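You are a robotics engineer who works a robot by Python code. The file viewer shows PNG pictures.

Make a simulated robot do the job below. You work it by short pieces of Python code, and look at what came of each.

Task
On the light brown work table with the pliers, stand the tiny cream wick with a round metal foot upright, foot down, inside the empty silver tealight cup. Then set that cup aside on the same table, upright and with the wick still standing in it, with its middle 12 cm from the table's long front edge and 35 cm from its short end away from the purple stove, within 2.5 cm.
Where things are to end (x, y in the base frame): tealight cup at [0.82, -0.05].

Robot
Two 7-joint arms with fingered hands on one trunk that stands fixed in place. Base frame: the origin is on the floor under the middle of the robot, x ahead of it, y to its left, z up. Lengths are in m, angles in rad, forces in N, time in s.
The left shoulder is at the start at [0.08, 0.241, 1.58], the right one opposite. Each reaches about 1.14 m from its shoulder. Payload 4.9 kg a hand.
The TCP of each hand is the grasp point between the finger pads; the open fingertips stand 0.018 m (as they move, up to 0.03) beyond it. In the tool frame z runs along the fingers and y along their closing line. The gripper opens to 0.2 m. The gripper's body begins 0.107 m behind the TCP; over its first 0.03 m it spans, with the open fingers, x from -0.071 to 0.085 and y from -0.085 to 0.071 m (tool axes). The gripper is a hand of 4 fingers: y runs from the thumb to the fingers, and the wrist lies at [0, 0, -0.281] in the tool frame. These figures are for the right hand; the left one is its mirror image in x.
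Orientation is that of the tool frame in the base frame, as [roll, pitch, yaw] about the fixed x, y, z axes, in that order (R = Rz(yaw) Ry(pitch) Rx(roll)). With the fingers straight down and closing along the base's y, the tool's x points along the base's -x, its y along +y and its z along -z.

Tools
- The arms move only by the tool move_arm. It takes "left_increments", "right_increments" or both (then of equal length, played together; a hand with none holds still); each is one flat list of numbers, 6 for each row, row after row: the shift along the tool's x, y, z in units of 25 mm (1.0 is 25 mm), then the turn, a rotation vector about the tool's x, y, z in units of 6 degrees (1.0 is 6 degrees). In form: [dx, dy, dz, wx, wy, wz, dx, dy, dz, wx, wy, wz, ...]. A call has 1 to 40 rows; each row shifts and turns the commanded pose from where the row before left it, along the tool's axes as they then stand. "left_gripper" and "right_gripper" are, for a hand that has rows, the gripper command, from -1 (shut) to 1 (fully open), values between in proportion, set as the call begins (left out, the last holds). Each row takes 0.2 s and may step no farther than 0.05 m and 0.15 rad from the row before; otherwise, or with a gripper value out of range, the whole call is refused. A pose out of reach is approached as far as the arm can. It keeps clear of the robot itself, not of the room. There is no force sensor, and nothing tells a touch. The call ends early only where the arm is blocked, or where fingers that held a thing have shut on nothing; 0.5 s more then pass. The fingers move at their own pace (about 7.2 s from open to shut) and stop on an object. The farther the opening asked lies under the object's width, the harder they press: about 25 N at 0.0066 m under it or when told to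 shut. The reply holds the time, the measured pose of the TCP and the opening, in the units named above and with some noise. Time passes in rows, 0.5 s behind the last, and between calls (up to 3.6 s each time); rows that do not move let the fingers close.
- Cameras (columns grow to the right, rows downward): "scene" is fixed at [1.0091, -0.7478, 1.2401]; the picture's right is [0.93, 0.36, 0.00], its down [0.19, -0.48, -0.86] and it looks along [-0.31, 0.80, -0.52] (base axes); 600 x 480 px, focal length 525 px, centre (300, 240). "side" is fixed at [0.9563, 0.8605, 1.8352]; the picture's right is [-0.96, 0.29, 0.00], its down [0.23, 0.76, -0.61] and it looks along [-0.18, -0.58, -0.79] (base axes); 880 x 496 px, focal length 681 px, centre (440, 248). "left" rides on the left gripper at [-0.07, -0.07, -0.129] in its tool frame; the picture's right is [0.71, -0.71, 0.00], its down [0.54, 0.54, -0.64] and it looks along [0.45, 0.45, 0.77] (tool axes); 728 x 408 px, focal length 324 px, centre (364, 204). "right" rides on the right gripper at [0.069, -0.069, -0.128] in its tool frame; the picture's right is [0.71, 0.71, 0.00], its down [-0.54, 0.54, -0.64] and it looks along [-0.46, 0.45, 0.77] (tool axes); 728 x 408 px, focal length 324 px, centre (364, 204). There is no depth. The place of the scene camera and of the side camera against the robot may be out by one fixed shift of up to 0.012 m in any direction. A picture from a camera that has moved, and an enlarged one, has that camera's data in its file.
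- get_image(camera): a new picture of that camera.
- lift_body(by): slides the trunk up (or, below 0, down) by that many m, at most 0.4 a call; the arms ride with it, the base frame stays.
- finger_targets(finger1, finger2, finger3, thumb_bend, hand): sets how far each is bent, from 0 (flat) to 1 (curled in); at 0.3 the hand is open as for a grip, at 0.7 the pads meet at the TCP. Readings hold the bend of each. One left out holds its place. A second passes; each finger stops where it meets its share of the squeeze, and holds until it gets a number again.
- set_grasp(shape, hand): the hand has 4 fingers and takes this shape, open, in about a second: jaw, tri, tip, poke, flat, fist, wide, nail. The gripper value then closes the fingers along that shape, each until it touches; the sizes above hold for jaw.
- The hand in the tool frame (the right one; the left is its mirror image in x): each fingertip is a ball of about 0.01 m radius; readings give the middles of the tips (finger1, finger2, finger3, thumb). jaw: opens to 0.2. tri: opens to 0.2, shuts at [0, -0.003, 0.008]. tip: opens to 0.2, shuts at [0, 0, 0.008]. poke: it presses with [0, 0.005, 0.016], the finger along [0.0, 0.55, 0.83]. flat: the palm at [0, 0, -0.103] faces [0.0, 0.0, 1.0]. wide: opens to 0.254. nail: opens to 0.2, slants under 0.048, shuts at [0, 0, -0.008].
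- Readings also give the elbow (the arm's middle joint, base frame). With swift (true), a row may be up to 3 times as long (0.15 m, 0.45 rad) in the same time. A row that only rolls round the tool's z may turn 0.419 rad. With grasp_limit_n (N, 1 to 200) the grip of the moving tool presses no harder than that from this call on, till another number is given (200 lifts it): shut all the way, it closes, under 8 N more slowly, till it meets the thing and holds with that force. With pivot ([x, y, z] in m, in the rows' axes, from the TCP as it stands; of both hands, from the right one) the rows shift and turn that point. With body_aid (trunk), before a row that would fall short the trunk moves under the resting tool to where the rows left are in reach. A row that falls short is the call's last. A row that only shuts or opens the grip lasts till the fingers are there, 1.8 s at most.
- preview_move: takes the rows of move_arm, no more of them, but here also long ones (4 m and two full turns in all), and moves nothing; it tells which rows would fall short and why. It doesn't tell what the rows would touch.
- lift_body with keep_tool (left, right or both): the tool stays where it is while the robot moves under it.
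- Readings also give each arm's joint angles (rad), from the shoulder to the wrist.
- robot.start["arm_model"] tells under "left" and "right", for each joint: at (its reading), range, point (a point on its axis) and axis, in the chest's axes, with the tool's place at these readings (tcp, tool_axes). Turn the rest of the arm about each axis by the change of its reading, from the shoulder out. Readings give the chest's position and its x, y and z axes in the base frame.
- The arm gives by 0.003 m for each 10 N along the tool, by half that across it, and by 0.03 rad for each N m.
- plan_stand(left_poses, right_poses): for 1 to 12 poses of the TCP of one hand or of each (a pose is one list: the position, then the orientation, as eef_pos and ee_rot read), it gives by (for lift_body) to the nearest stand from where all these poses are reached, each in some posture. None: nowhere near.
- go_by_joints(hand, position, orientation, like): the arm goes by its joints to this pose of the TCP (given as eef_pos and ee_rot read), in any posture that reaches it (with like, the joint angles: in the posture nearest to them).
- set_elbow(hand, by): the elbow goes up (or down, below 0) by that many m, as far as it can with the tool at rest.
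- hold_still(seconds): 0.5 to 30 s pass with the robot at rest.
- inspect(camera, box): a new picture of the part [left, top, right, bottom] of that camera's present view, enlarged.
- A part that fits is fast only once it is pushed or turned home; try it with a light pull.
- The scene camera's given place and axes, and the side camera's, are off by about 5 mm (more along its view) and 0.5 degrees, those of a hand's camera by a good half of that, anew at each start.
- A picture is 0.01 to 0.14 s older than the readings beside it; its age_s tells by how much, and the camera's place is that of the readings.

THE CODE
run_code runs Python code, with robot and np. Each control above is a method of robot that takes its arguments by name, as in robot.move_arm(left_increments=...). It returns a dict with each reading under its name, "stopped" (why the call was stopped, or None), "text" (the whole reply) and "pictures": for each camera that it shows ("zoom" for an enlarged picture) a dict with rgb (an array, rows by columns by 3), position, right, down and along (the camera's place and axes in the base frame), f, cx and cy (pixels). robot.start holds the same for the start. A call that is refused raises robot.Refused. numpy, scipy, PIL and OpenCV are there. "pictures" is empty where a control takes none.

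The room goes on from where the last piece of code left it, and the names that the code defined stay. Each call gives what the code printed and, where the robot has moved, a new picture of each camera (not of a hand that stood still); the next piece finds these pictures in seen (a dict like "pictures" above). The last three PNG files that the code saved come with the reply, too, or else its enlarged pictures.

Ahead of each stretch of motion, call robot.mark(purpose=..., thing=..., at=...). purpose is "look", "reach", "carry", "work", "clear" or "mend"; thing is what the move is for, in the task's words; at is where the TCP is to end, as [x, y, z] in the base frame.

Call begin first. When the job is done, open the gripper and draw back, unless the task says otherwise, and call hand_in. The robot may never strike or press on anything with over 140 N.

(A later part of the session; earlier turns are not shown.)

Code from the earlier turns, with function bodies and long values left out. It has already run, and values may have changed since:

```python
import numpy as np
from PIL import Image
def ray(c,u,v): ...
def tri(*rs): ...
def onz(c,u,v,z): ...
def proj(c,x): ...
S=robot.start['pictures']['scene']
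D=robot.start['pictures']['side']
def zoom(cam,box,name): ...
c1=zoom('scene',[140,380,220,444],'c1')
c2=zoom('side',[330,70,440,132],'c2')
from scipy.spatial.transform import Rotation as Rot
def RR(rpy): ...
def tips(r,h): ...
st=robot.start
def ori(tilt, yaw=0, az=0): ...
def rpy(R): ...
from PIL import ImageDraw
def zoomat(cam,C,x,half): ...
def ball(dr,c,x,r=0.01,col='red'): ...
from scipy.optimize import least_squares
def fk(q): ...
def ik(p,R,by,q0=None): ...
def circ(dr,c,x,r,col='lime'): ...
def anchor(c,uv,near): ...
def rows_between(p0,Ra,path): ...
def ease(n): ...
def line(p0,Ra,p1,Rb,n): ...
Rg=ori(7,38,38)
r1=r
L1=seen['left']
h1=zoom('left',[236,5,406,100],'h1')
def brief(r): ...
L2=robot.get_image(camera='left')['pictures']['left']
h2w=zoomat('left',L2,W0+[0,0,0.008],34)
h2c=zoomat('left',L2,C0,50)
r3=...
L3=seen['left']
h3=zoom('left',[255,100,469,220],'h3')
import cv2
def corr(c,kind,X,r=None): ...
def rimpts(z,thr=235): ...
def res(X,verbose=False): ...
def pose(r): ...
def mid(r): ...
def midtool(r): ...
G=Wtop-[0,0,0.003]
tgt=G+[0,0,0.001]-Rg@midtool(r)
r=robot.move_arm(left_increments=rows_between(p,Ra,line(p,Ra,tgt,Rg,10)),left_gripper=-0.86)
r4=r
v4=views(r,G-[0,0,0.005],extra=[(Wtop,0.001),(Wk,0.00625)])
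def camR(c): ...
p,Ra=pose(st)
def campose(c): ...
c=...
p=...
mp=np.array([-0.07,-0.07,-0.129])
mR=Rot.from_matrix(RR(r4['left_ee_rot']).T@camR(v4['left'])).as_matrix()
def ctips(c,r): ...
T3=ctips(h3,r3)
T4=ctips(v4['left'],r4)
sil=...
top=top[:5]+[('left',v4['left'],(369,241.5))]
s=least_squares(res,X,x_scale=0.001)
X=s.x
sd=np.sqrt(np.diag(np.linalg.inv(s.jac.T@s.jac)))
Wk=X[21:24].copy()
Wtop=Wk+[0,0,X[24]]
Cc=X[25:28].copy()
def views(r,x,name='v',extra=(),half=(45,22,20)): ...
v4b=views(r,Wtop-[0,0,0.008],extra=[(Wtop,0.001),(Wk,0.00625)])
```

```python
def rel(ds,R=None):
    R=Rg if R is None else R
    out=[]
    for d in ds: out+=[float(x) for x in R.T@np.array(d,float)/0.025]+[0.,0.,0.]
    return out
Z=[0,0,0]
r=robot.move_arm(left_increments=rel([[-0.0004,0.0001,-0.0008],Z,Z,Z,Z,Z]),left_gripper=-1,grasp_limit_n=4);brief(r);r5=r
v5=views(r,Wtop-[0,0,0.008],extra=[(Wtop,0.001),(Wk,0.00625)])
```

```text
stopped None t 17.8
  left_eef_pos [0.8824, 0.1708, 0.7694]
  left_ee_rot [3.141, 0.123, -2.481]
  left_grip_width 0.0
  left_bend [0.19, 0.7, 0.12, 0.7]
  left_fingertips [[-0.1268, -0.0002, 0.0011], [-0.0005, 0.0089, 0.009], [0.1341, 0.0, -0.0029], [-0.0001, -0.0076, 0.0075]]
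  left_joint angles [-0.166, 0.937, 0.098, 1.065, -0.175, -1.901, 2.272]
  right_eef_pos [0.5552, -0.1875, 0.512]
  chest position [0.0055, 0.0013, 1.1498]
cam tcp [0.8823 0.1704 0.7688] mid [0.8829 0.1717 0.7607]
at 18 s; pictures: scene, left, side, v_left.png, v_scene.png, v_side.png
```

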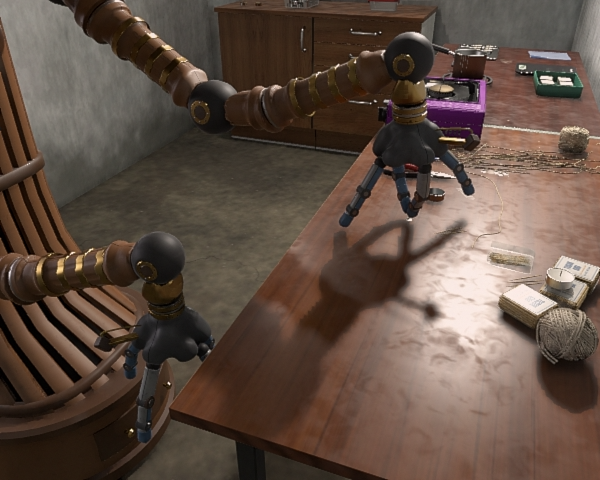

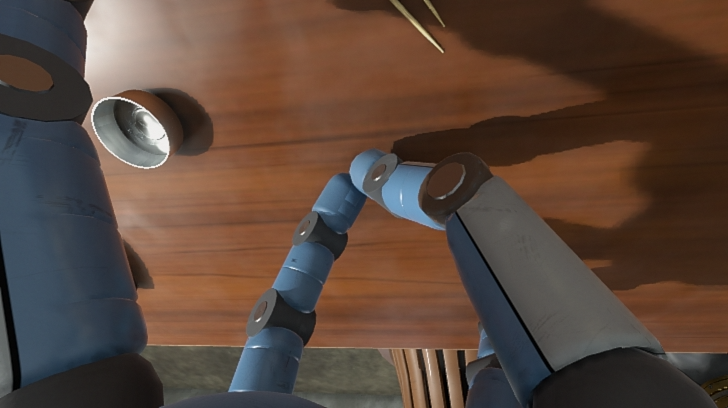

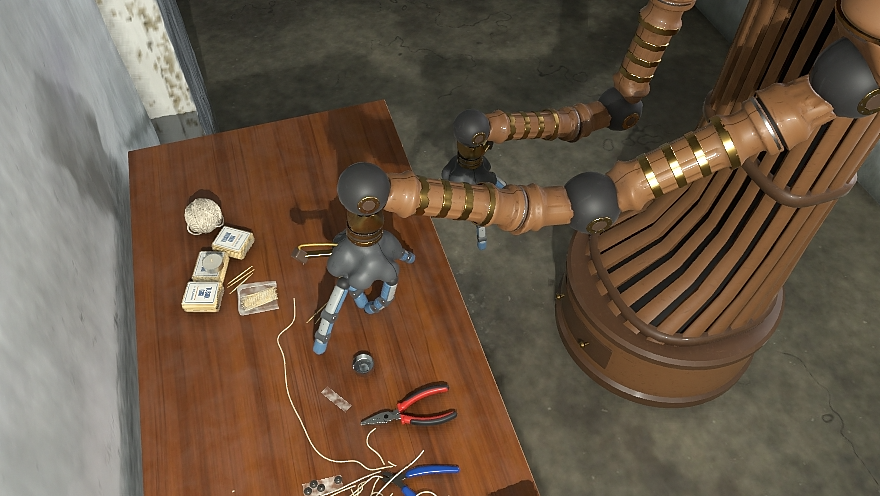

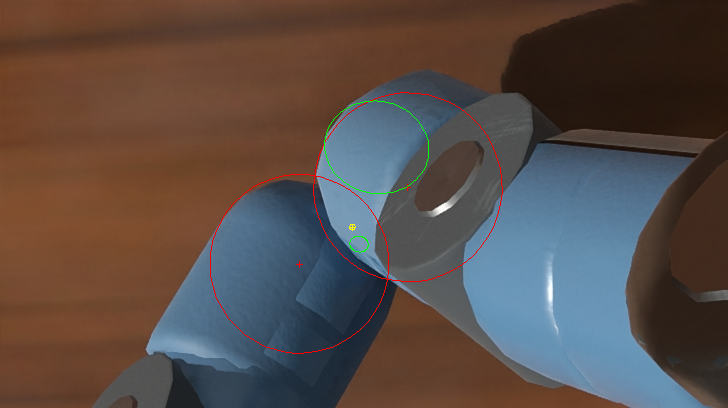

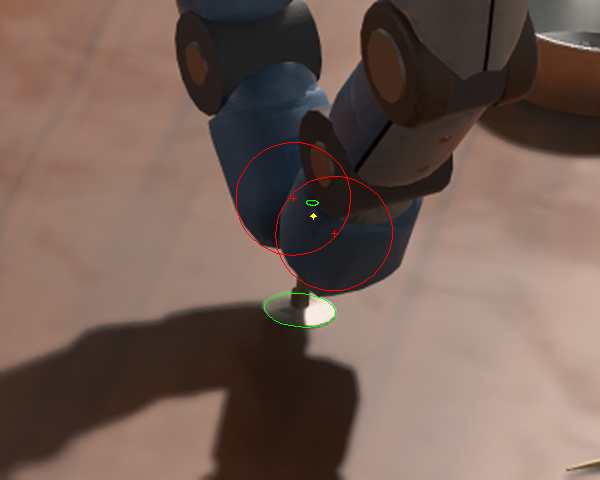

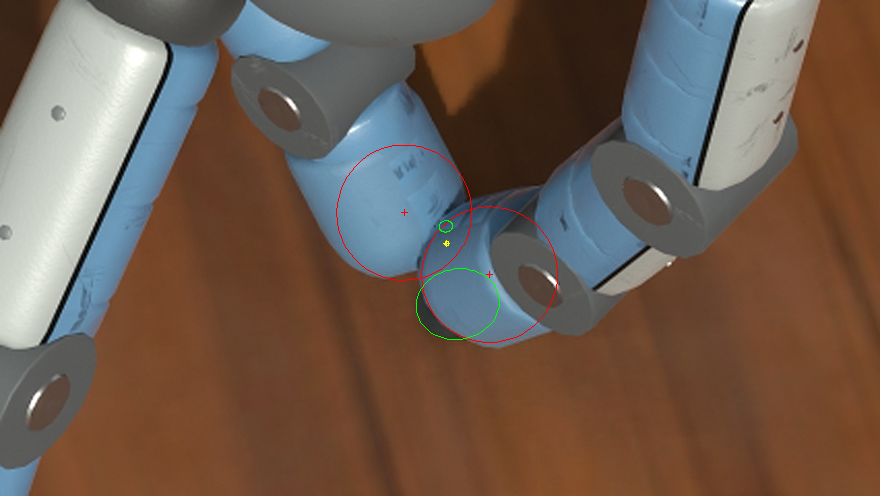

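```python
T5=ctips(v5['left'],r5);print(T5)
sh=Image.new('RGB',(1800,480))
for j,i in enumerate((2,0)):
    z=zoomat('scene',corr(S,'scene',X),T5[i],22);im=Image.fromarray(z['rgb']);dr=ImageDraw.Draw(im);ball(dr,corr(z,'scene',X),T5[i]);sh.paste(im,(600*j,0))
z=zoomat('scene',corr(S,'scene',X),Wk+[0,0,0.01],12);sh.paste(Image.fromarray(z['rgb']),(1200,0))
sh.save('idle.png')
z=zoomat('side',corr(D,'side',X),Wk+[0,0,0.015],10);Image.fromarray(z['rgb']).save('pinch.png')
```

```text
[[0.9819 0.2474 0.7834]
 [0.8781 0.1784 0.76  ]
 [0.7769 0.0886 0.7552]
 [0.8878 0.165  0.7614]]
at 18 s; pictures: idle.png, pinch.png
```

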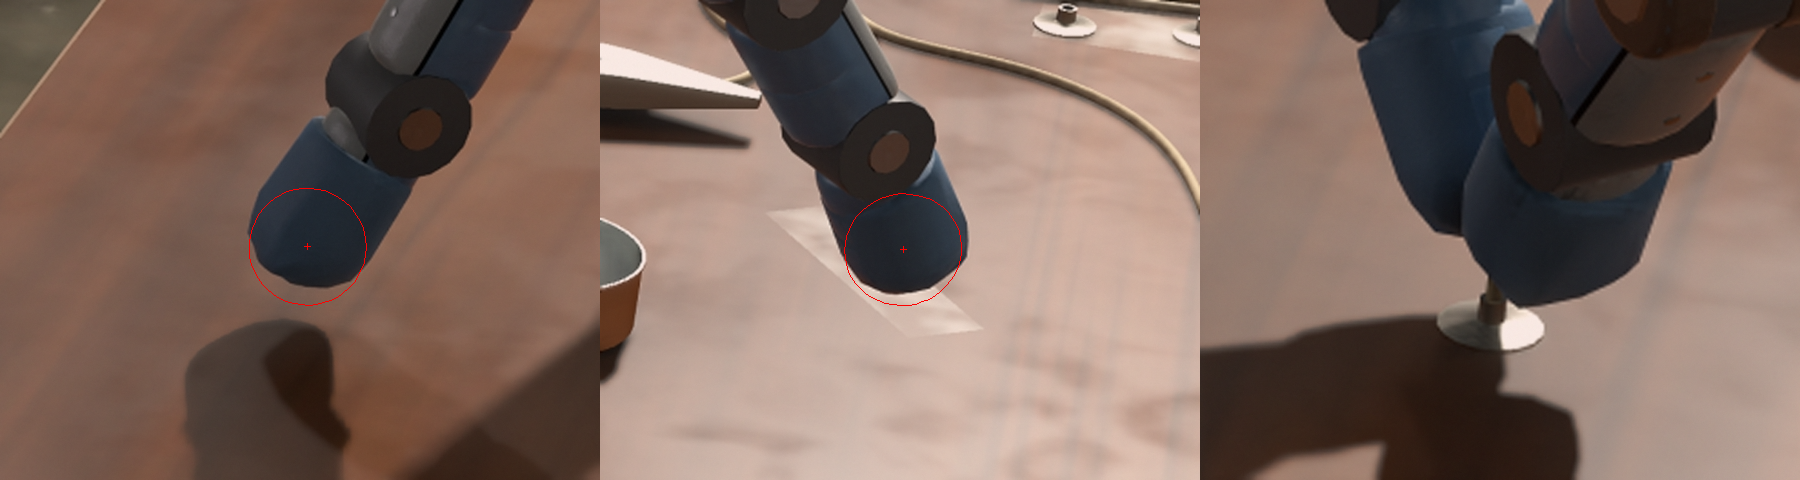

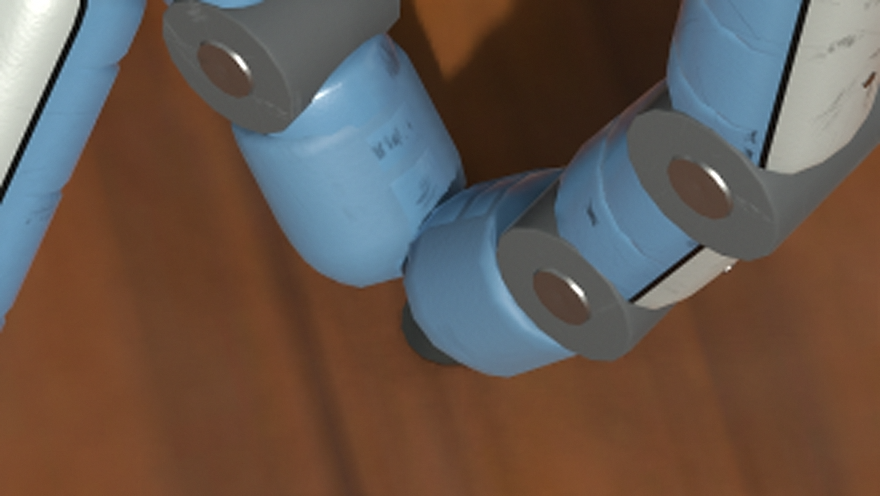

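```python
def sm(x): x=np.clip(x,0,1);return x*x*(3-2*x)
dxy=(Cc-Wk)[:2]
n=16;t=np.arange(n+1)/n
P=np.c_[np.outer(sm((t-0.2)/0.8),dxy),0.028*sm(t/0.4)-0.005*sm((t-0.7)/0.3)]
robot.mark(purpose='carry',thing='tiny cream wick',at=[0.916,0.283,0.773])
r=robot.move_arm(left_increments=rel(np.diff(P,axis=0)));brief(r);r6=r
Wp=Wk+P[-1]
v6=views(r,Cc+[0,0,0.008],extra=[(Wp,0.00625),(Cc,0.019)],half=(50,26,24))
```

```text
stopped None t 21.7
  left_eef_pos [0.9171, 0.284, 0.7904]
  left_ee_rot [3.141, 0.123, -2.481]
  left_grip_width 0.0
  left_bend [0.19, 0.7, 0.12, 0.7]
  left_fingertips [[-0.1268, -0.0002, 0.0011], [-0.0002, 0.0077, 0.008], [0.1341, 0.0, -0.0029], [-0.0001, -0.0087, 0.0088]]
  left_joint angles [-0.023, 1.042, 0.119, 0.911, -0.18, -1.841, 2.133]
  right_eef_pos [0.5552, -0.1873, 0.5121]
  chest position [0.0057, 0.0018, 1.1498]
cam tcp [0.9166 0.2852 0.7908] mid [0.9178 0.2855 0.7825]
at 22 s; pictures: scene, left, side, v_left.png, v_scene.png, v_side.png
```

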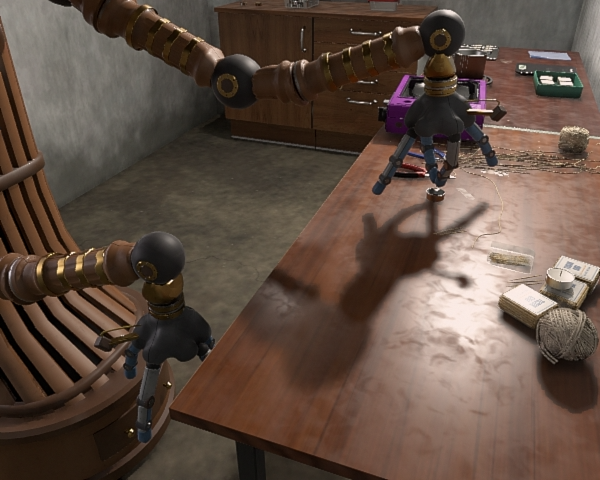

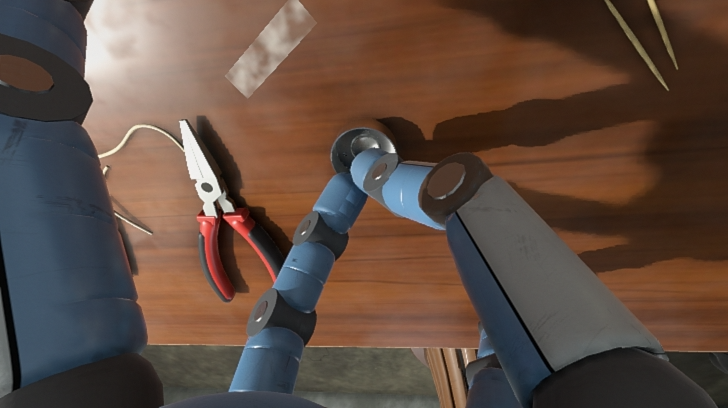

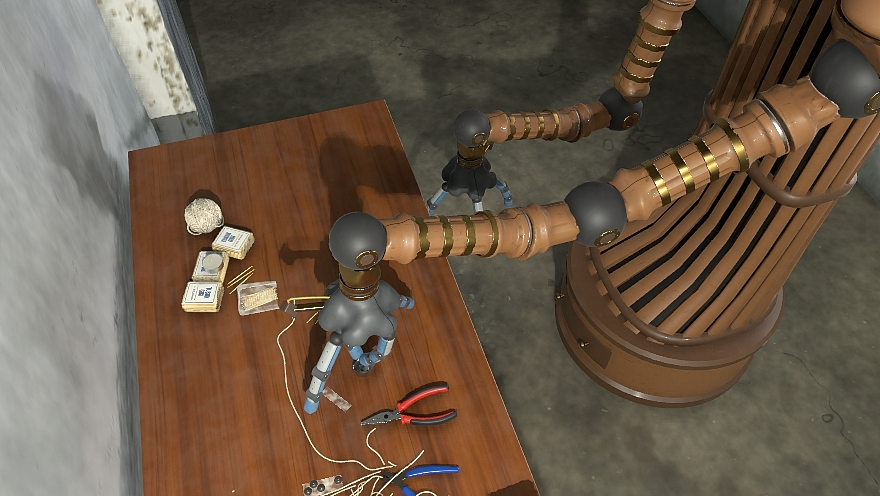

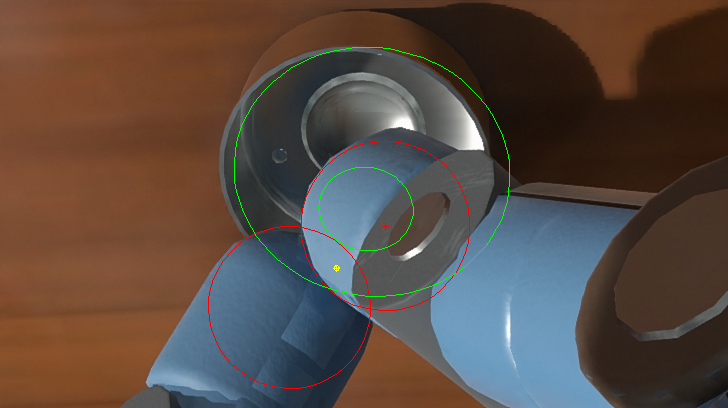

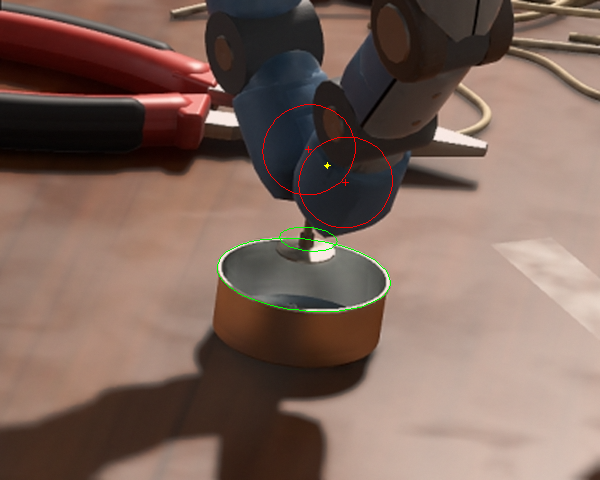

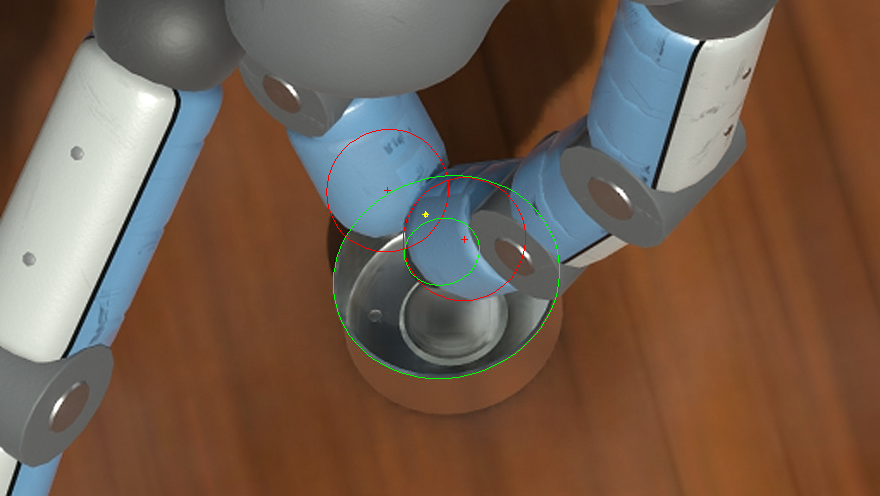

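```python
def warp_to(c,center,size=300,mpp=0.00015):
    # resample a picture onto a plane through 'center' that faces the camera
    d=center-c['position'];d/=np.linalg.norm(d);e1=np.array(c['right'])-d*(d@c['right']);e1/=np.linalg.norm(e1);e2=np.cross(d,e1)
    g=(np.arange(size)-size/2)*mpp
    Pw=center+g[None,:,None]*e1+g[:,None,None]*e2;q=Pw-c['position'];w=q@c['along']
    u=c['cx']+c['f']*(q@c['right'])/w-0.5;v=c['cy']+c['f']*(q@c['down'])/w-0.5
    return cv2.remap(c['rgb'],u.astype('f4'),v.astype('f4'),cv2.INTER_LINEAR)
def shift(va,vb,feats,near):
    rs=[]
    for k,ua,ub in feats:
        a0=anchor(corr(va[k],k,X),ua,near);p,d=ray(corr(vb[k],k,X),*ub);rs.append((p-a0,d))
    return tri(*rs)
near=v5['mid']+[0,0,0.02]
d45=shift(v4b,v5,[('side',(234,77),(279,108)),('side',(594,316),(539,286)),('scene',(171,44),(195,62)),('scene',(345,186),(322,163))],near)
print('mean shift 4->5',d45[0])
d56=shift(v5,v6,[('scene',(195,62),(224,47)),('scene',(322,163),(329,125)),('side',(279,108),(282,92)),('side',(539,286),(513,257)),('side',(649,199),(611,199))],near)
print(d56,'commanded',P[-1])
m5=v4b['mid']+d45[0];m6=m5+d56[0];print('mid5',m5,'mid6',m6,'rim',Cc)
z6=zoomat('scene',corr(S,'scene',X),Cc+[0,0,0.008],15);Image.fromarray(z6['rgb']).resize((1200,960),Image.BICUBIC).save('z6.png')
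```

```text
mean shift 4->5 [0.0004 0.     0.0003]
(array([0.0336, 0.1137, 0.0206]), [np.float64(0.0009780736676854168), np.float64(0.0002816167269157763), np.float64(0.0016805147906780405), np.float64(0.0008029257772819049), np.float64(0.0028049896165881706)]) commanded [0.0336 0.1128 0.023 ]
mid5 [0.8835 0.1705 0.7625] mid6 [0.9171 0.2842 0.7831] rim [0.9162 0.2835 0.7564]
at 22 s; pictures: z6.png
```

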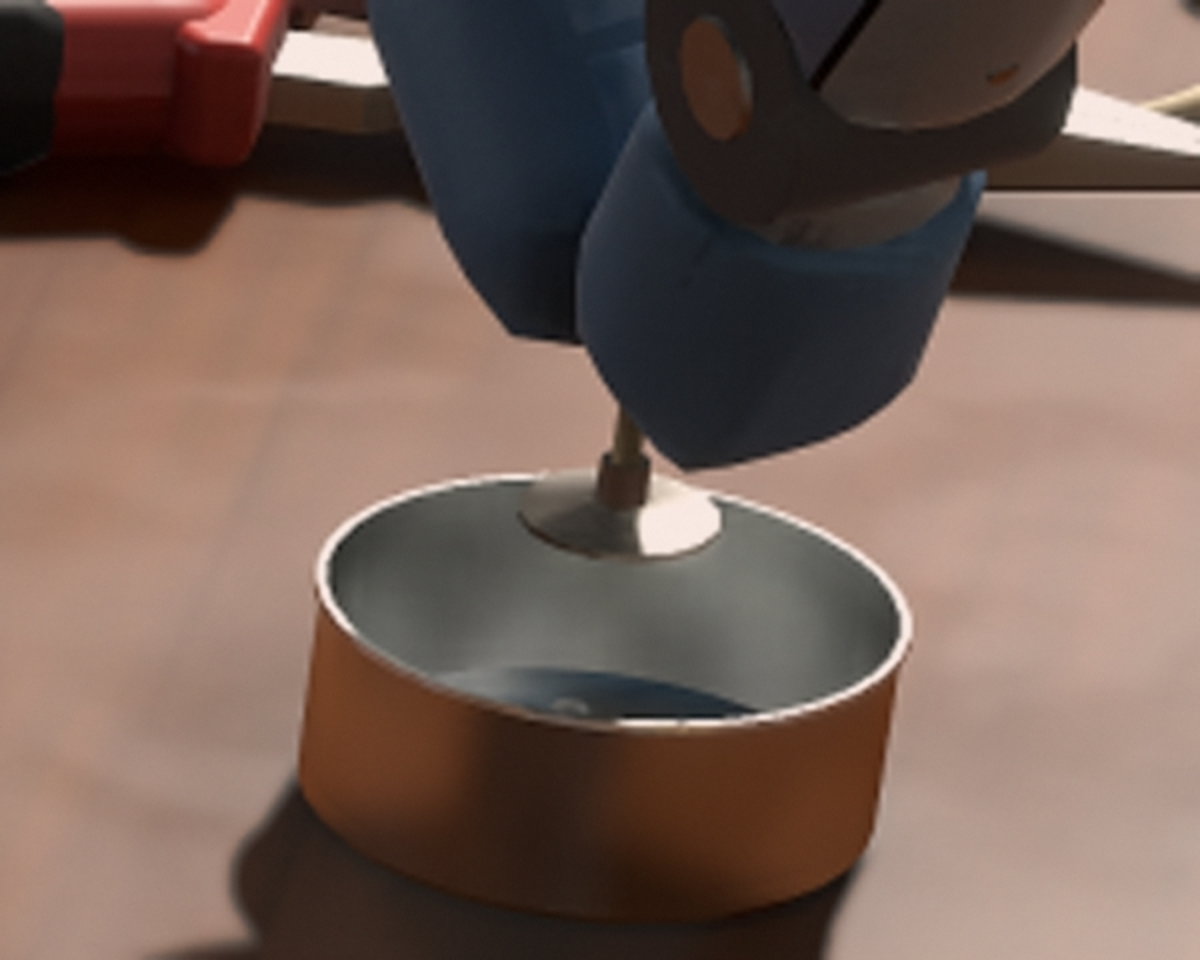

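```python
def onplane(c,uv,m,xt):
    p,d=ray(c,*uv);n=Rg[:,0];return p+d*((m+xt*n-p)@n)/(d@n)
m5=v4b['mid']+np.array([-0.0002,0,-0.0007])
CAP={}
for nm,k,uv,xt in (('f2s','scene',(195,62),0.0125),('ths','scene',(322,163),0.0125),('thd','side',(279,108),-0.0125),('f2d','side',(539,286),-0.0125),('f2m','side',(649,199),-0.0125)):
    CAP[nm]=onplane(corr(v5[k],k,X),uv,m5,xt)-m5;print(nm,Rg.T@CAP[nm])
def locate(v,f):
    rs=[]
    for nm,uv in f.items():
        k='scene' if nm in('f2s','ths') else 'side';p,d=ray(corr(v[k],k,X),*uv);rs.append((p-CAP[nm],d))
    x,e=tri(*rs);print('mid',x,np.array(e)*1000);return x
m6=locate(v6,dict(f2s=(224,47),ths=(329,125),thd=(282,92),f2d=(513,257),f2m=(611,199)));print(m6-m5)
cz=corr(z6,'scene',X)
for uv,xt in (((690,470),0.006),((690,470),0.008),((915,378),-0.006),((915,378),-0.008),((850,427),-0.006),((510,335),0.006),((510,335),0.008)):
    print(uv,xt,Rg.T@(onplane(cz,np.array(uv)/2,m6,xt)-m6))
print('foot',anchor(cz,(620/2,516/2),Wk+m6-m5),Wk+m6-m5)
```

```text
f2s [ 0.0125  0.0198 -0.0246]
ths [ 0.0125 -0.0287 -0.0285]
thd [-0.0125 -0.0206 -0.0261]
f2d [-0.0125  0.0276 -0.022 ]
f2m [-0.0125  0.0471 -0.0573]
mid [0.916  0.2822 0.782 ] [1.0766 1.3527 0.1257 0.4148 0.564 ]
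[0.0331 0.1117 0.0205]
(690, 470) 0.006 [ 0.006  -0.015   0.0076]
(690, 470) 0.008 [ 0.008  -0.0185  0.0055]
(915, 378) -0.006 [-0.006  -0.0215  0.0013]
(915, 378) -0.008 [-0.008  -0.0182  0.0034]
(850, 427) -0.006 [-0.006  -0.0139  0.0083]
(510, 335) 0.006 [0.006  0.008  0.0084]
(510, 335) 0.008 [0.008  0.0044 0.0062]
foot [0.916  0.2825 0.7628] [0.9157 0.2824 0.7627]
at 22 s; pictures: none, as the robot has not moved
```

```python
F5=dict(f2s=(195,62),ths=(322,163),thd=(279,108),f2d=(539,286))
F6=dict(f2s=(224,47),ths=(329,125),thd=(282,92),f2d=(513,257))
SG=dict(f2s=(1,1),ths=(1,-1),thd=(-1,-1),f2d=(-1,1))
def capres(v,F,c,a_,b_):
    o=[]
    for nm,uv in F.items():
        k='scene' if nm[-1]=='s' else 'side';p,d=ray(corr(v[k],k,X),*uv)
        o.append(np.cross(c+Rg@[SG[nm][0]*a_,SG[nm][1]*b_,0]-p,d))
    return np.concatenate(o)*1000
s2=least_squares(lambda y:np.r_[capres(v5,F5,y[:3],y[6],y[7]),capres(v6,F6,y[3:6],y[6],y[7])],np.r_[m5,m6,0.01,0.024],x_scale=0.001)
print(s2.x,np.abs(s2.fun).max(),np.sqrt(np.diag(np.linalg.inv(s2.jac.T@s2.jac)))*0.25)
for a_ in (0.009,0.010,0.011):
    o=[]
    for v,F in ((v5,F5),(v6,F6)):
        s3_=least_squares(lambda y:capres(v,F,y[:3],a_,y[3]),np.r_[m5,0.024],x_scale=0.001);o.append(s3_.x);print(a_,s3_.x,np.abs(s3_.fun).max())
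    print('  offset tool',Rg.T@(m5-o[0][:3]),'shift',o[1][:3]-o[0][:3])
```

```text
[0.8801 0.1715 0.7837 0.9133 0.2835 0.8047 0.0103 0.0241] 1.5684646379504619 [0.0001 0.0002 0.0002 0.0001 0.0002 0.0002 0.0001 0.0001]
0.009 [0.88   0.1716 0.783  0.0242] 1.6065771707750032
0.009 [0.9132 0.2837 0.8041 0.0241] 1.577743932653544
  offset tool [ 0.001  -0.0027  0.0215] shift [0.0332 0.1121 0.021 ]
0.01 [0.8801 0.1715 0.7835 0.0242] 1.5517075612380138
0.01 [0.9133 0.2835 0.8046 0.0241] 1.0467057457096973
  offset tool [ 0.0011 -0.0026  0.0221] shift [0.0332 0.112  0.021 ]
0.011 [0.8801 0.1715 0.7841 0.0241] 1.6103474099493087
0.011 [0.9133 0.2833 0.805  0.0241] 1.0702751283524492
  offset tool [ 0.0012 -0.0025  0.0226] shift [0.0332 0.1119 0.021 ]
at 22 s; pictures: none, as the robot has not moved
```

```python
for nm in list(CAP):
    k='scene' if nm[-1]=='s' else 'side'
    uv=dict(F5,f2m=(649,199))[nm]
    CAP[nm]=onplane(corr(v5[k],k,X),uv,m5,0.0094 if k=='scene' else -0.0112)-m5
m6=locate(v6,F6)
def seg(d,n): return list(np.outer(np.diff(np.r_[0,ease(n)]),d))
r=robot.move_arm(left_increments=rel(seg([0.0002,0.0007,-0.018],8)));brief(r);r7=r
v7=views(r,Cc+[0,0,0.008],extra=[(Cc,0.019)],half=(50,26,24))
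```

```text
mid [0.9161 0.2824 0.7825] [1.0975 1.2382 0.1728 0.3263]
stopped None t 23.6
  left_eef_pos [0.9157, 0.2838, 0.7716]
  left_ee_rot [3.141, 0.123, -2.481]
  left_grip_width 0.0
  left_bend [0.19, 0.7, 0.12, 0.7]
  left_fingertips [[-0.1268, -0.0002, 0.0011], [-0.0002, 0.0077, 0.008], [0.1341, 0.0, -0.0029], [-0.0001, -0.0087, 0.0088]]
  left_joint angles [-0.024, 1.021, 0.122, 0.908, -0.18, -1.817, 2.136]
  right_eef_pos [0.5553, -0.1873, 0.5121]
  chest position [0.0057, 0.0018, 1.1498]
cam tcp [0.9137 0.2832 0.7734] mid [0.9149 0.2835 0.7651]
at 24 s; pictures: scene, left, side, v_left.png, v_scene.png, v_side.png
```

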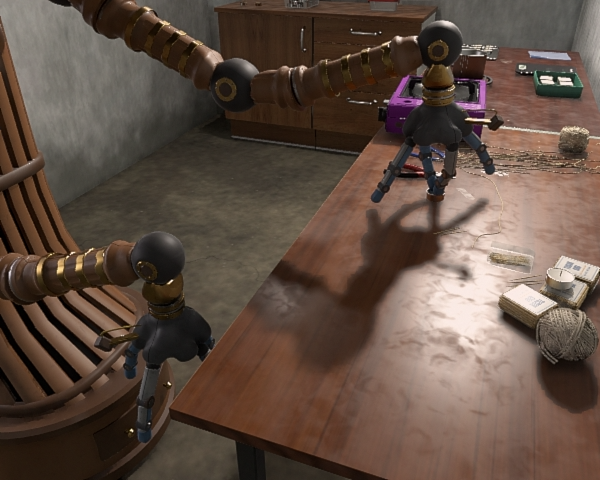

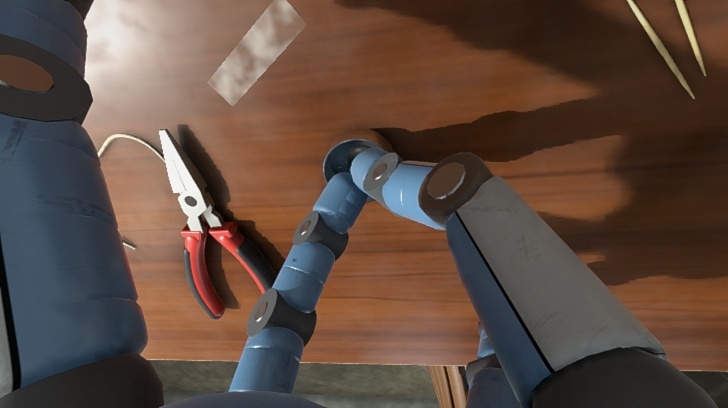

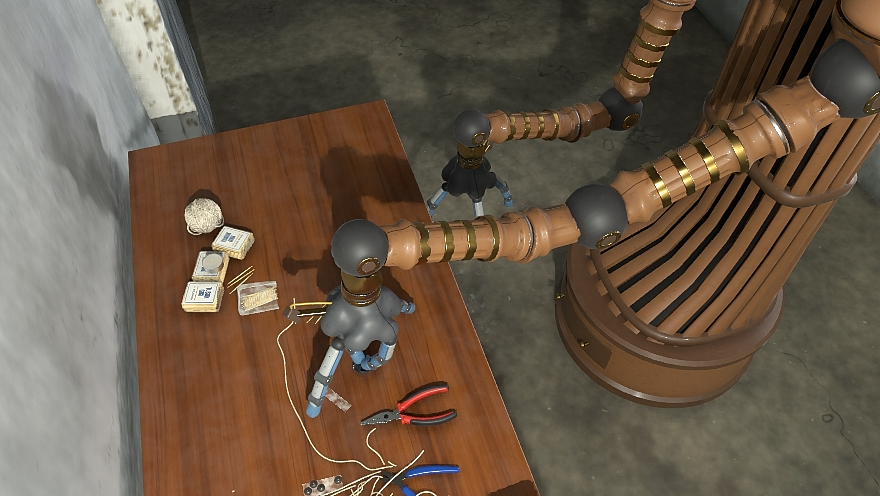

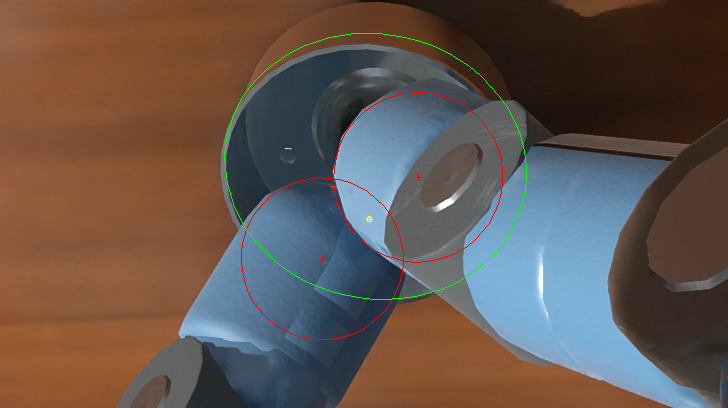

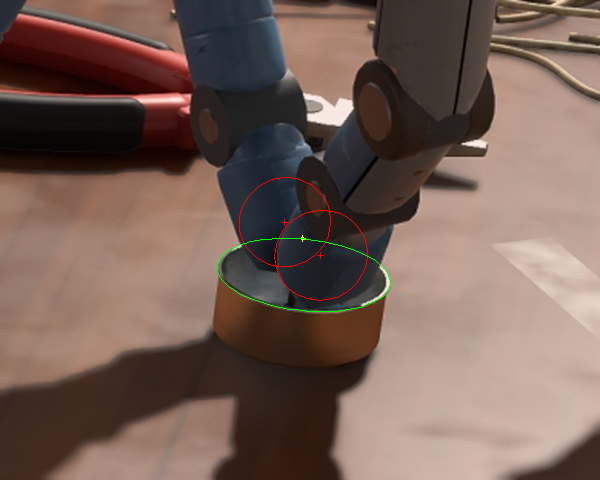

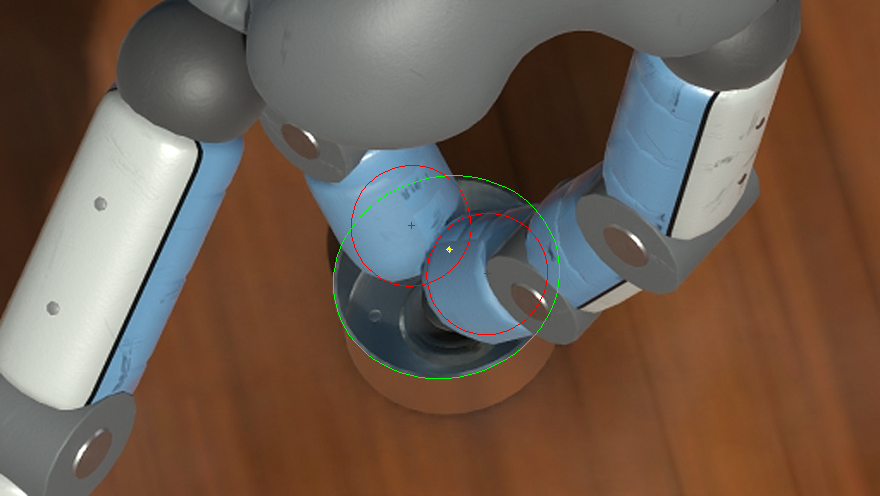

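```python
m7=locate(v7,dict(f2s=(208,123),ths=(313,199),thd=(299,142),f2d=(528,302),f2m=(625,246)))
print('over rim',m7-Cc,'foot over table',m7[2]-m5[2], 'tool',Rg.T@(np.r_[(m7-Cc)[:2],0]))
z7=zoomat('scene',corr(S,'scene',X),Cc+[0,0,0.002],14);Image.fromarray(np.clip(z7['rgb']*1.7,0,255).astype('u1')).resize((1200,960),Image.BICUBIC).save('z7.png')
```

```text
mid [0.915  0.2819 0.7645] [0.5957 0.8793 0.3678 0.4628 0.326 ]
over rim [-0.0012 -0.0017  0.0081] foot over table 0.0029961153685126307 tool [ 0.0019 -0.0006 -0.0002]
at 24 s; pictures: z7.png
```

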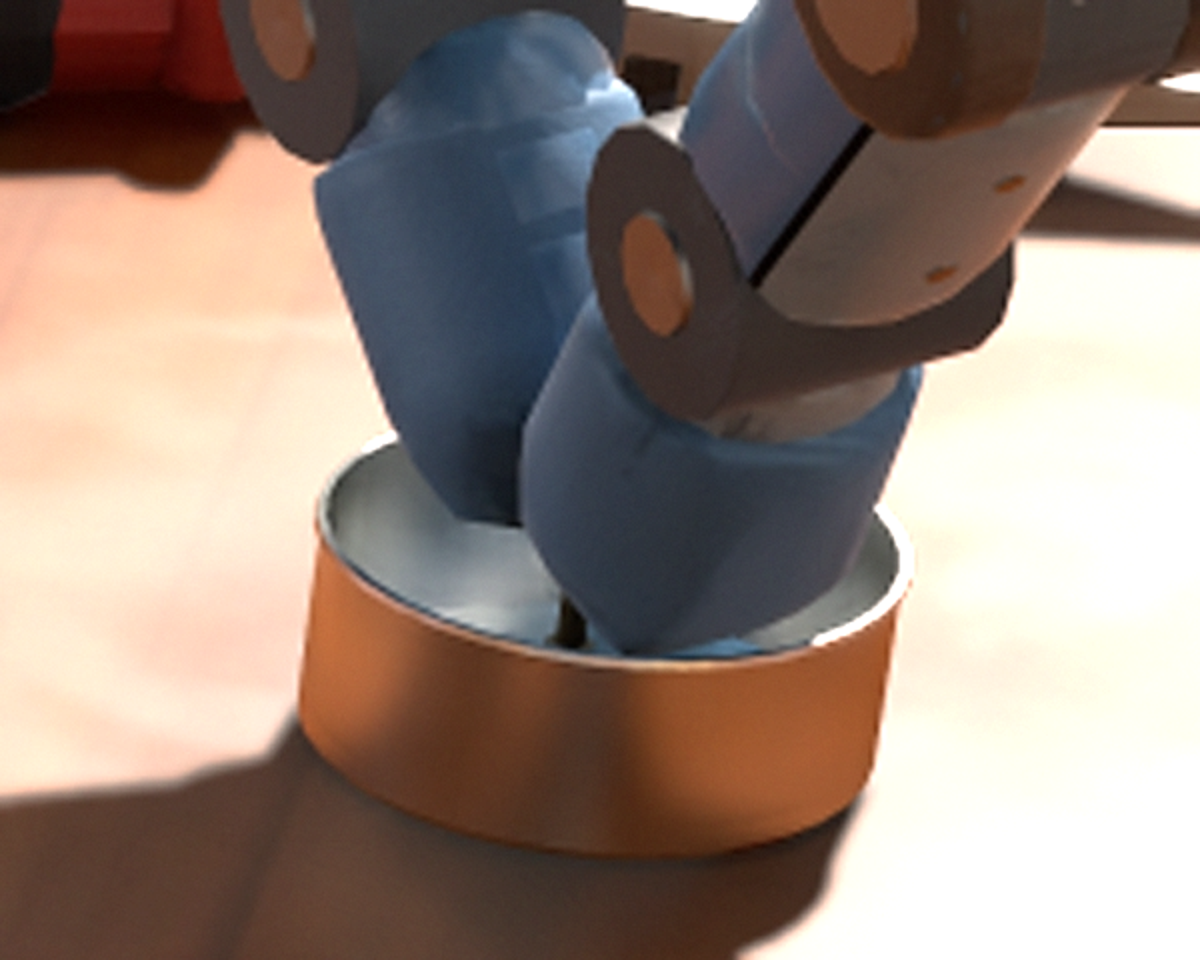

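```python
r=robot.move_arm(left_increments=rel(seg([0.0011,0.0013,-0.0005],2)));brief(r)
robot.mark(purpose='clear',thing='tiny cream wick',at=[0.915,0.283,0.778])
r=robot.move_arm(left_increments=rel([Z,Z]),left_gripper=-0.945);brief(r);r8=r
v8=views(r,Cc+[0,0,0.008],extra=[(Cc,0.019)],half=(50,26,24))
```

```text
stopped None t 24.3
  left_eef_pos [0.9164, 0.286, 0.7717]
  left_ee_rot [3.141, 0.123, -2.481]
  left_grip_width 0.0
  left_bend [0.19, 0.7, 0.12, 0.7]
  left_fingertips [[-0.1268, -0.0002, 0.0011], [-0.0002, 0.0077, 0.008], [0.1341, 0.0, -0.0029], [-0.0001, -0.0087, 0.0088]]
  left_joint angles [-0.023, 1.025, 0.122, 0.901, -0.18, -1.813, 2.135]
  right_eef_pos [0.5553, -0.1873, 0.5121]
  chest position [0.0057, 0.0018, 1.1498]
stopped None t 26.0
  left_eef_pos [0.9163, 0.286, 0.7717]
  left_ee_rot [3.141, 0.123, -2.481]
  left_grip_width 0.0075
  left_bend [0.0, 0.69, 0.0, 0.69]
  left_fingertips [[-0.1451, -0.0001, -0.0116], [0.0, 0.0131, 0.0077], [0.142, -0.0003, -0.01], [0.0002, -0.0129, 0.0086]]
  left_joint angles [-0.023, 1.025, 0.122, 0.901, -0.18, -1.813, 2.135]
  right_eef_pos [0.5552, -0.1873, 0.5121]
  chest position [0.0057, 0.0018, 1.1498]
cam tcp [0.9159 0.2846 0.7716] mid [0.9165 0.2852 0.7635]
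at 26 s; pictures: scene, left, side, v_left.png, v_scene.png, v_side.png
```

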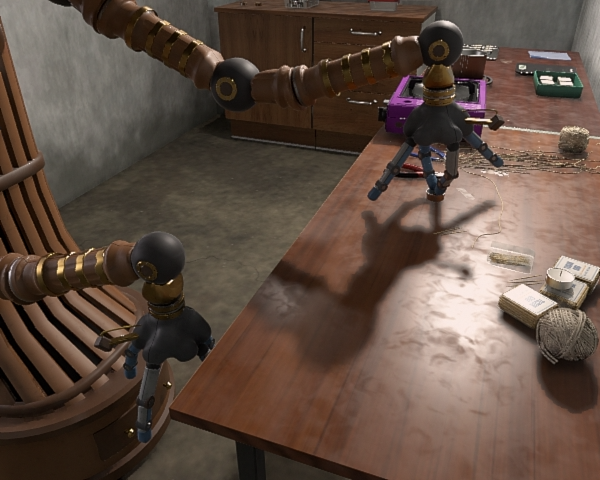

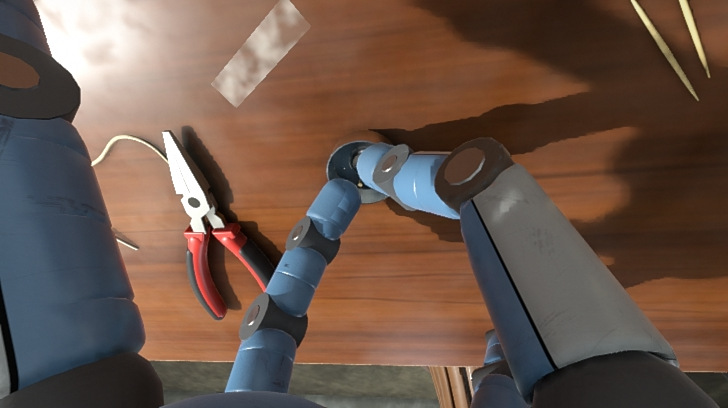

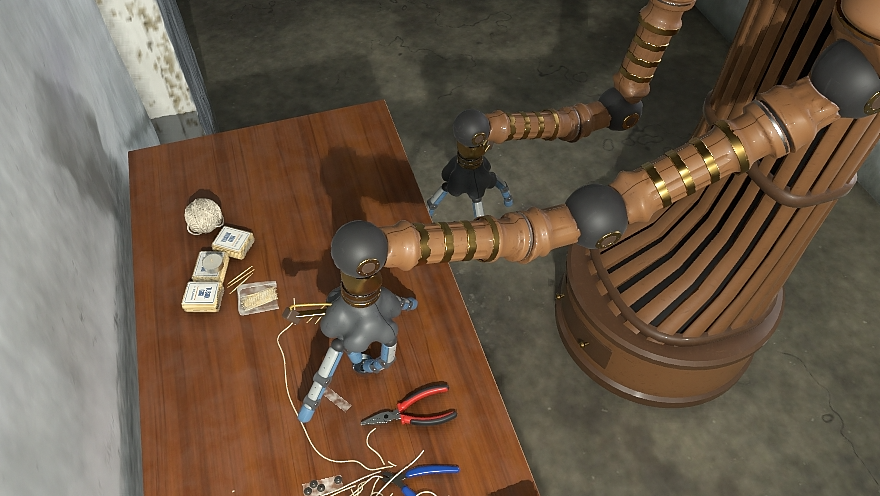

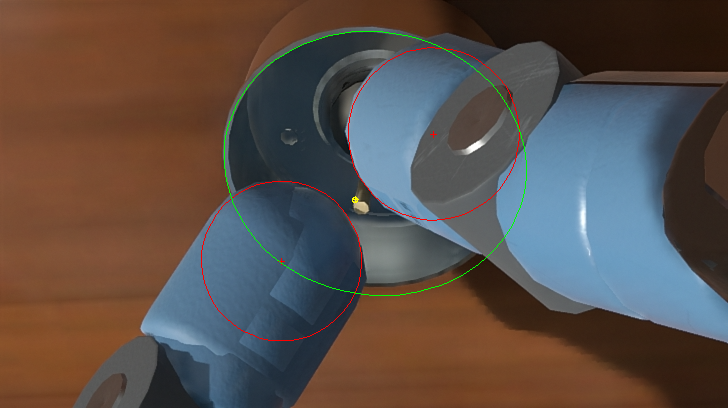

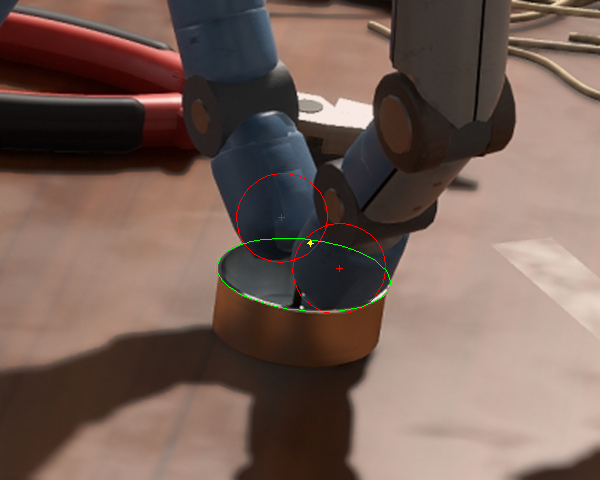

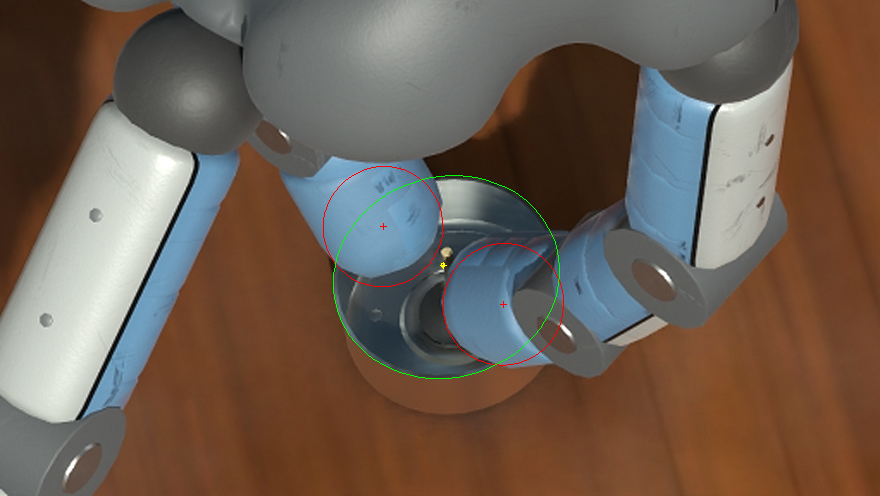

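```python
Rc_=ori(3.5,38,38);mt=np.array([0,0,0.008])
m8=np.array([0.9161,0.2833,0.7639])
up=rel(seg([0,0,0.006],2))
ma=m8+[0,0,0.006];mb=np.array([Cc[0]+0.0005,Cc[1]+0.0005,0.7545])
w=Rot.from_matrix(Rg.T@Rc_).as_rotvec()
n=16;path=[]
for i in range(1,n+1):
    Ri=Rg@Rot.from_rotvec(w*sm(i/11)).as_matrix();mi=ma+(mb-ma)*sm((i-8.5)/7.5)
    path.append((mi-Ri@mt,Ri))
rows=rows_between(ma-Rg@mt,Rg,path)
pv=robot.preview_move(left_increments=up+rows)['text'];print(pv)
if pv.startswith('every row'):
    r=robot.move_arm(left_increments=up);brief(r)
    robot.mark(purpose='reach',thing='silver tealight cup',at=[float(x) for x in path[-1][0]])
    r=robot.move_arm(left_increments=rows,left_gripper=-0.48);brief(r);r9=r
    v9=views(r,Cc+[0,0,0.004],extra=[(Cc,0.019)],half=(60,30,26))
```

```text
every row is in reach
left fingertips at the last pose, as now bent (base frame): [[1.031, 0.375, 0.784], [0.91, 0.297, 0.755], [0.806, 0.198, 0.765], [0.926, 0.276, 0.755]]
stopped None t 26.9
  left_eef_pos [0.9166, 0.2848, 0.7781]
  left_ee_rot [3.141, 0.123, -2.481]
  left_grip_width 0.0075
  left_bend [0.0, 0.69, 0.05, 0.69]
  left_fingertips [[-0.146, 0.0003, -0.0138], [0.0, 0.0131, 0.0077], [0.1373, 0.0001, -0.0056], [0.0002, -0.0129, 0.0086]]
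  left_joint angles [-0.023, 1.031, 0.122, 0.902, -0.182, -1.822, 2.133]
  right_eef_pos [0.5553, -0.1873, 0.5121]
  chest position [0.0057, 0.0018, 1.1498]
stopped None t 30.5
  left_eef_pos [0.9176, 0.2852, 0.7634]
  left_ee_rot [-3.138, 0.063, -2.474]
  left_grip_width 0.0523
  left_bend [0.0, 0.6, 0.0, 0.59]
  left_fingertips [[-0.146, 0.0003, -0.0138], [0.0002, 0.0353, 0.0082], [0.1442, 0.0001, -0.0105], [0.0002, -0.0363, 0.007]]
  left_joint angles [-0.012, 1.072, 0.145, 0.791, -0.164, -1.794, 2.136]
  right_eef_pos [0.5552, -0.1872, 0.5121]
  chest position [0.0058, 0.0018, 1.1498]
cam tcp [0.9166 0.2867 0.7638] mid [0.9171 0.2865 0.7562]
at 31 s; pictures: scene, left, side, v_left.png, v_scene.png, v_side.png
```

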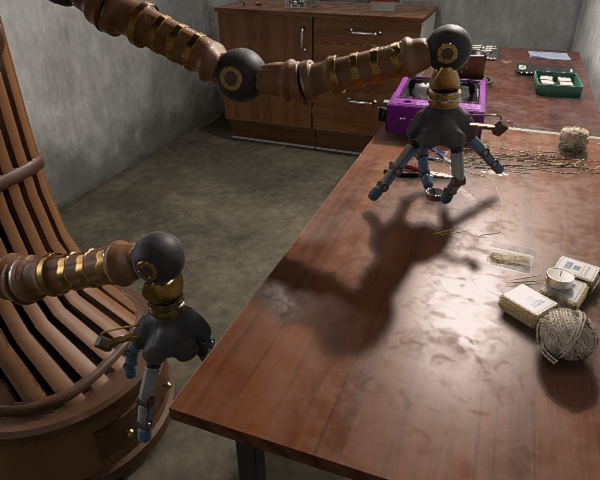

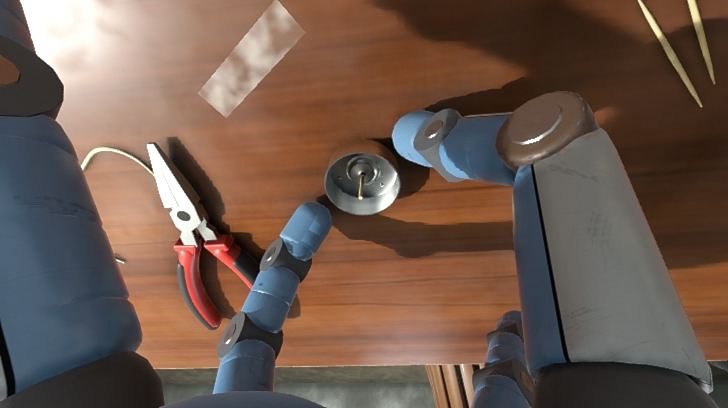

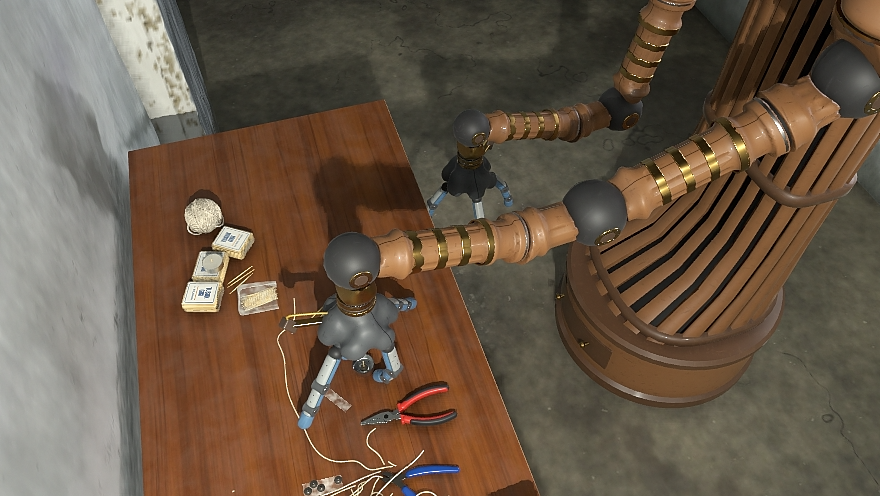

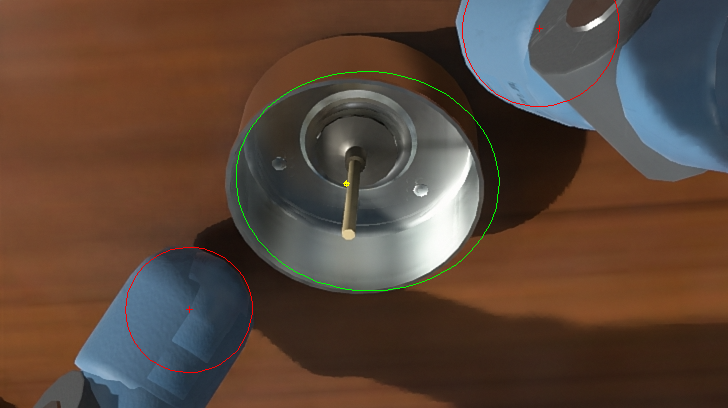

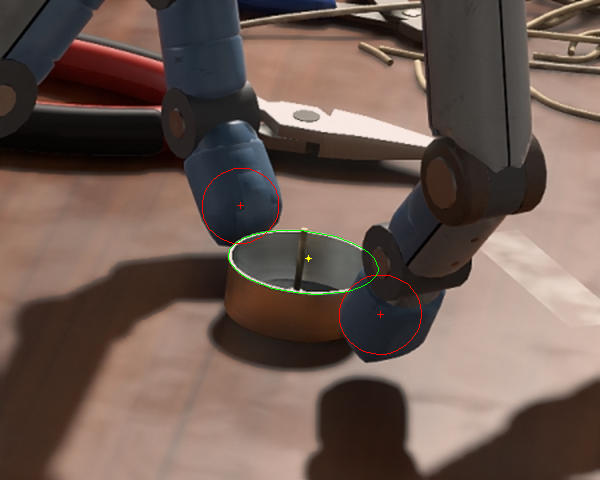

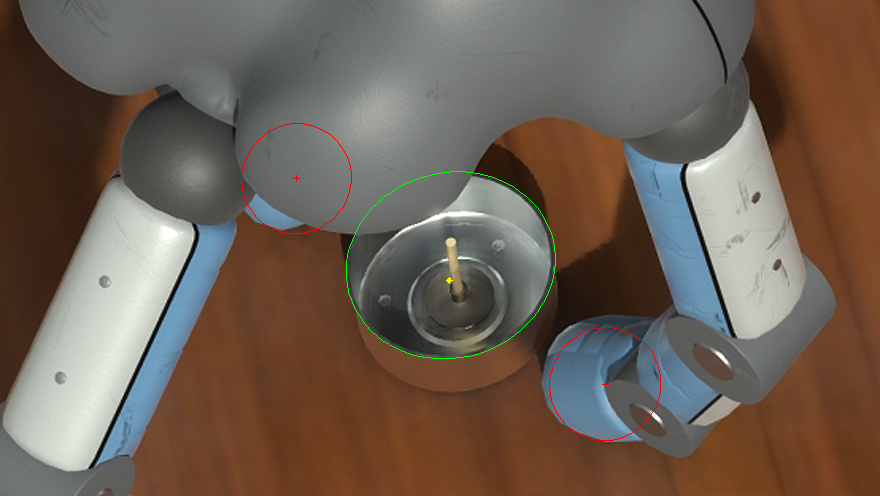

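```python
r=robot.move_arm(left_increments=rel([[-0.0013,-0.0009,-0.002],Z,Z,Z,Z,Z],Rc_),left_gripper=-1,grasp_limit_n=4);brief(r);r10=r
v10=views(r,Cc+[0,0,0.004],extra=[(Cc,0.019)],half=(60,30,26))
print(ctips(v10['left'],r))
Dc=corr(D,'side',X);Sc=corr(S,'scene',X)
print('corner',tri(ray(corr(c1,'scene',X),215,207),ray(corr(c2,'side',X),435,235)))
for uv in ((385,100),(538,495),(460,293)): print(onz(Dc,*uv,0.7418))
```

```text
stopped None t 32.2
  left_eef_pos [0.9173, 0.2848, 0.7613]
  left_ee_rot [-3.139, 0.065, -2.472]
  left_grip_width 0.0342
  left_bend [0.16, 0.64, 0.12, 0.62]
  left_fingertips [[-0.1311, 0.0003, -0.0013], [-0.0014, 0.0246, 0.0086], [0.1351, 0.0, -0.0042], [0.0003, -0.0286, 0.0081]]
  left_joint angles [-0.014, 1.065, 0.145, 0.798, -0.164, -1.794, 2.136]
  right_eef_pos [0.5553, -0.1872, 0.5121]
  chest position [0.0058, 0.0018, 1.1498]
cam tcp [0.9168 0.2839 0.7613] mid [0.9189 0.283  0.753 ]
[[1.0193 0.365  0.7713]
 [0.9032 0.3044 0.7527]
 [0.8107 0.2004 0.7566]
 [0.9347 0.2616 0.7533]]
corner (array([ 0.7063, -0.3932,  0.7431]), [np.float64(0.0008750632384020556), np.float64(0.0008750632384021687)])
[ 0.7043 -0.3927  0.7418]
[0.7071 0.5787 0.7418]
[0.7055 0.1839 0.7418]
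at 32 s; pictures: scene, left, side, v_left.png, v_scene.png, v_side.png
```

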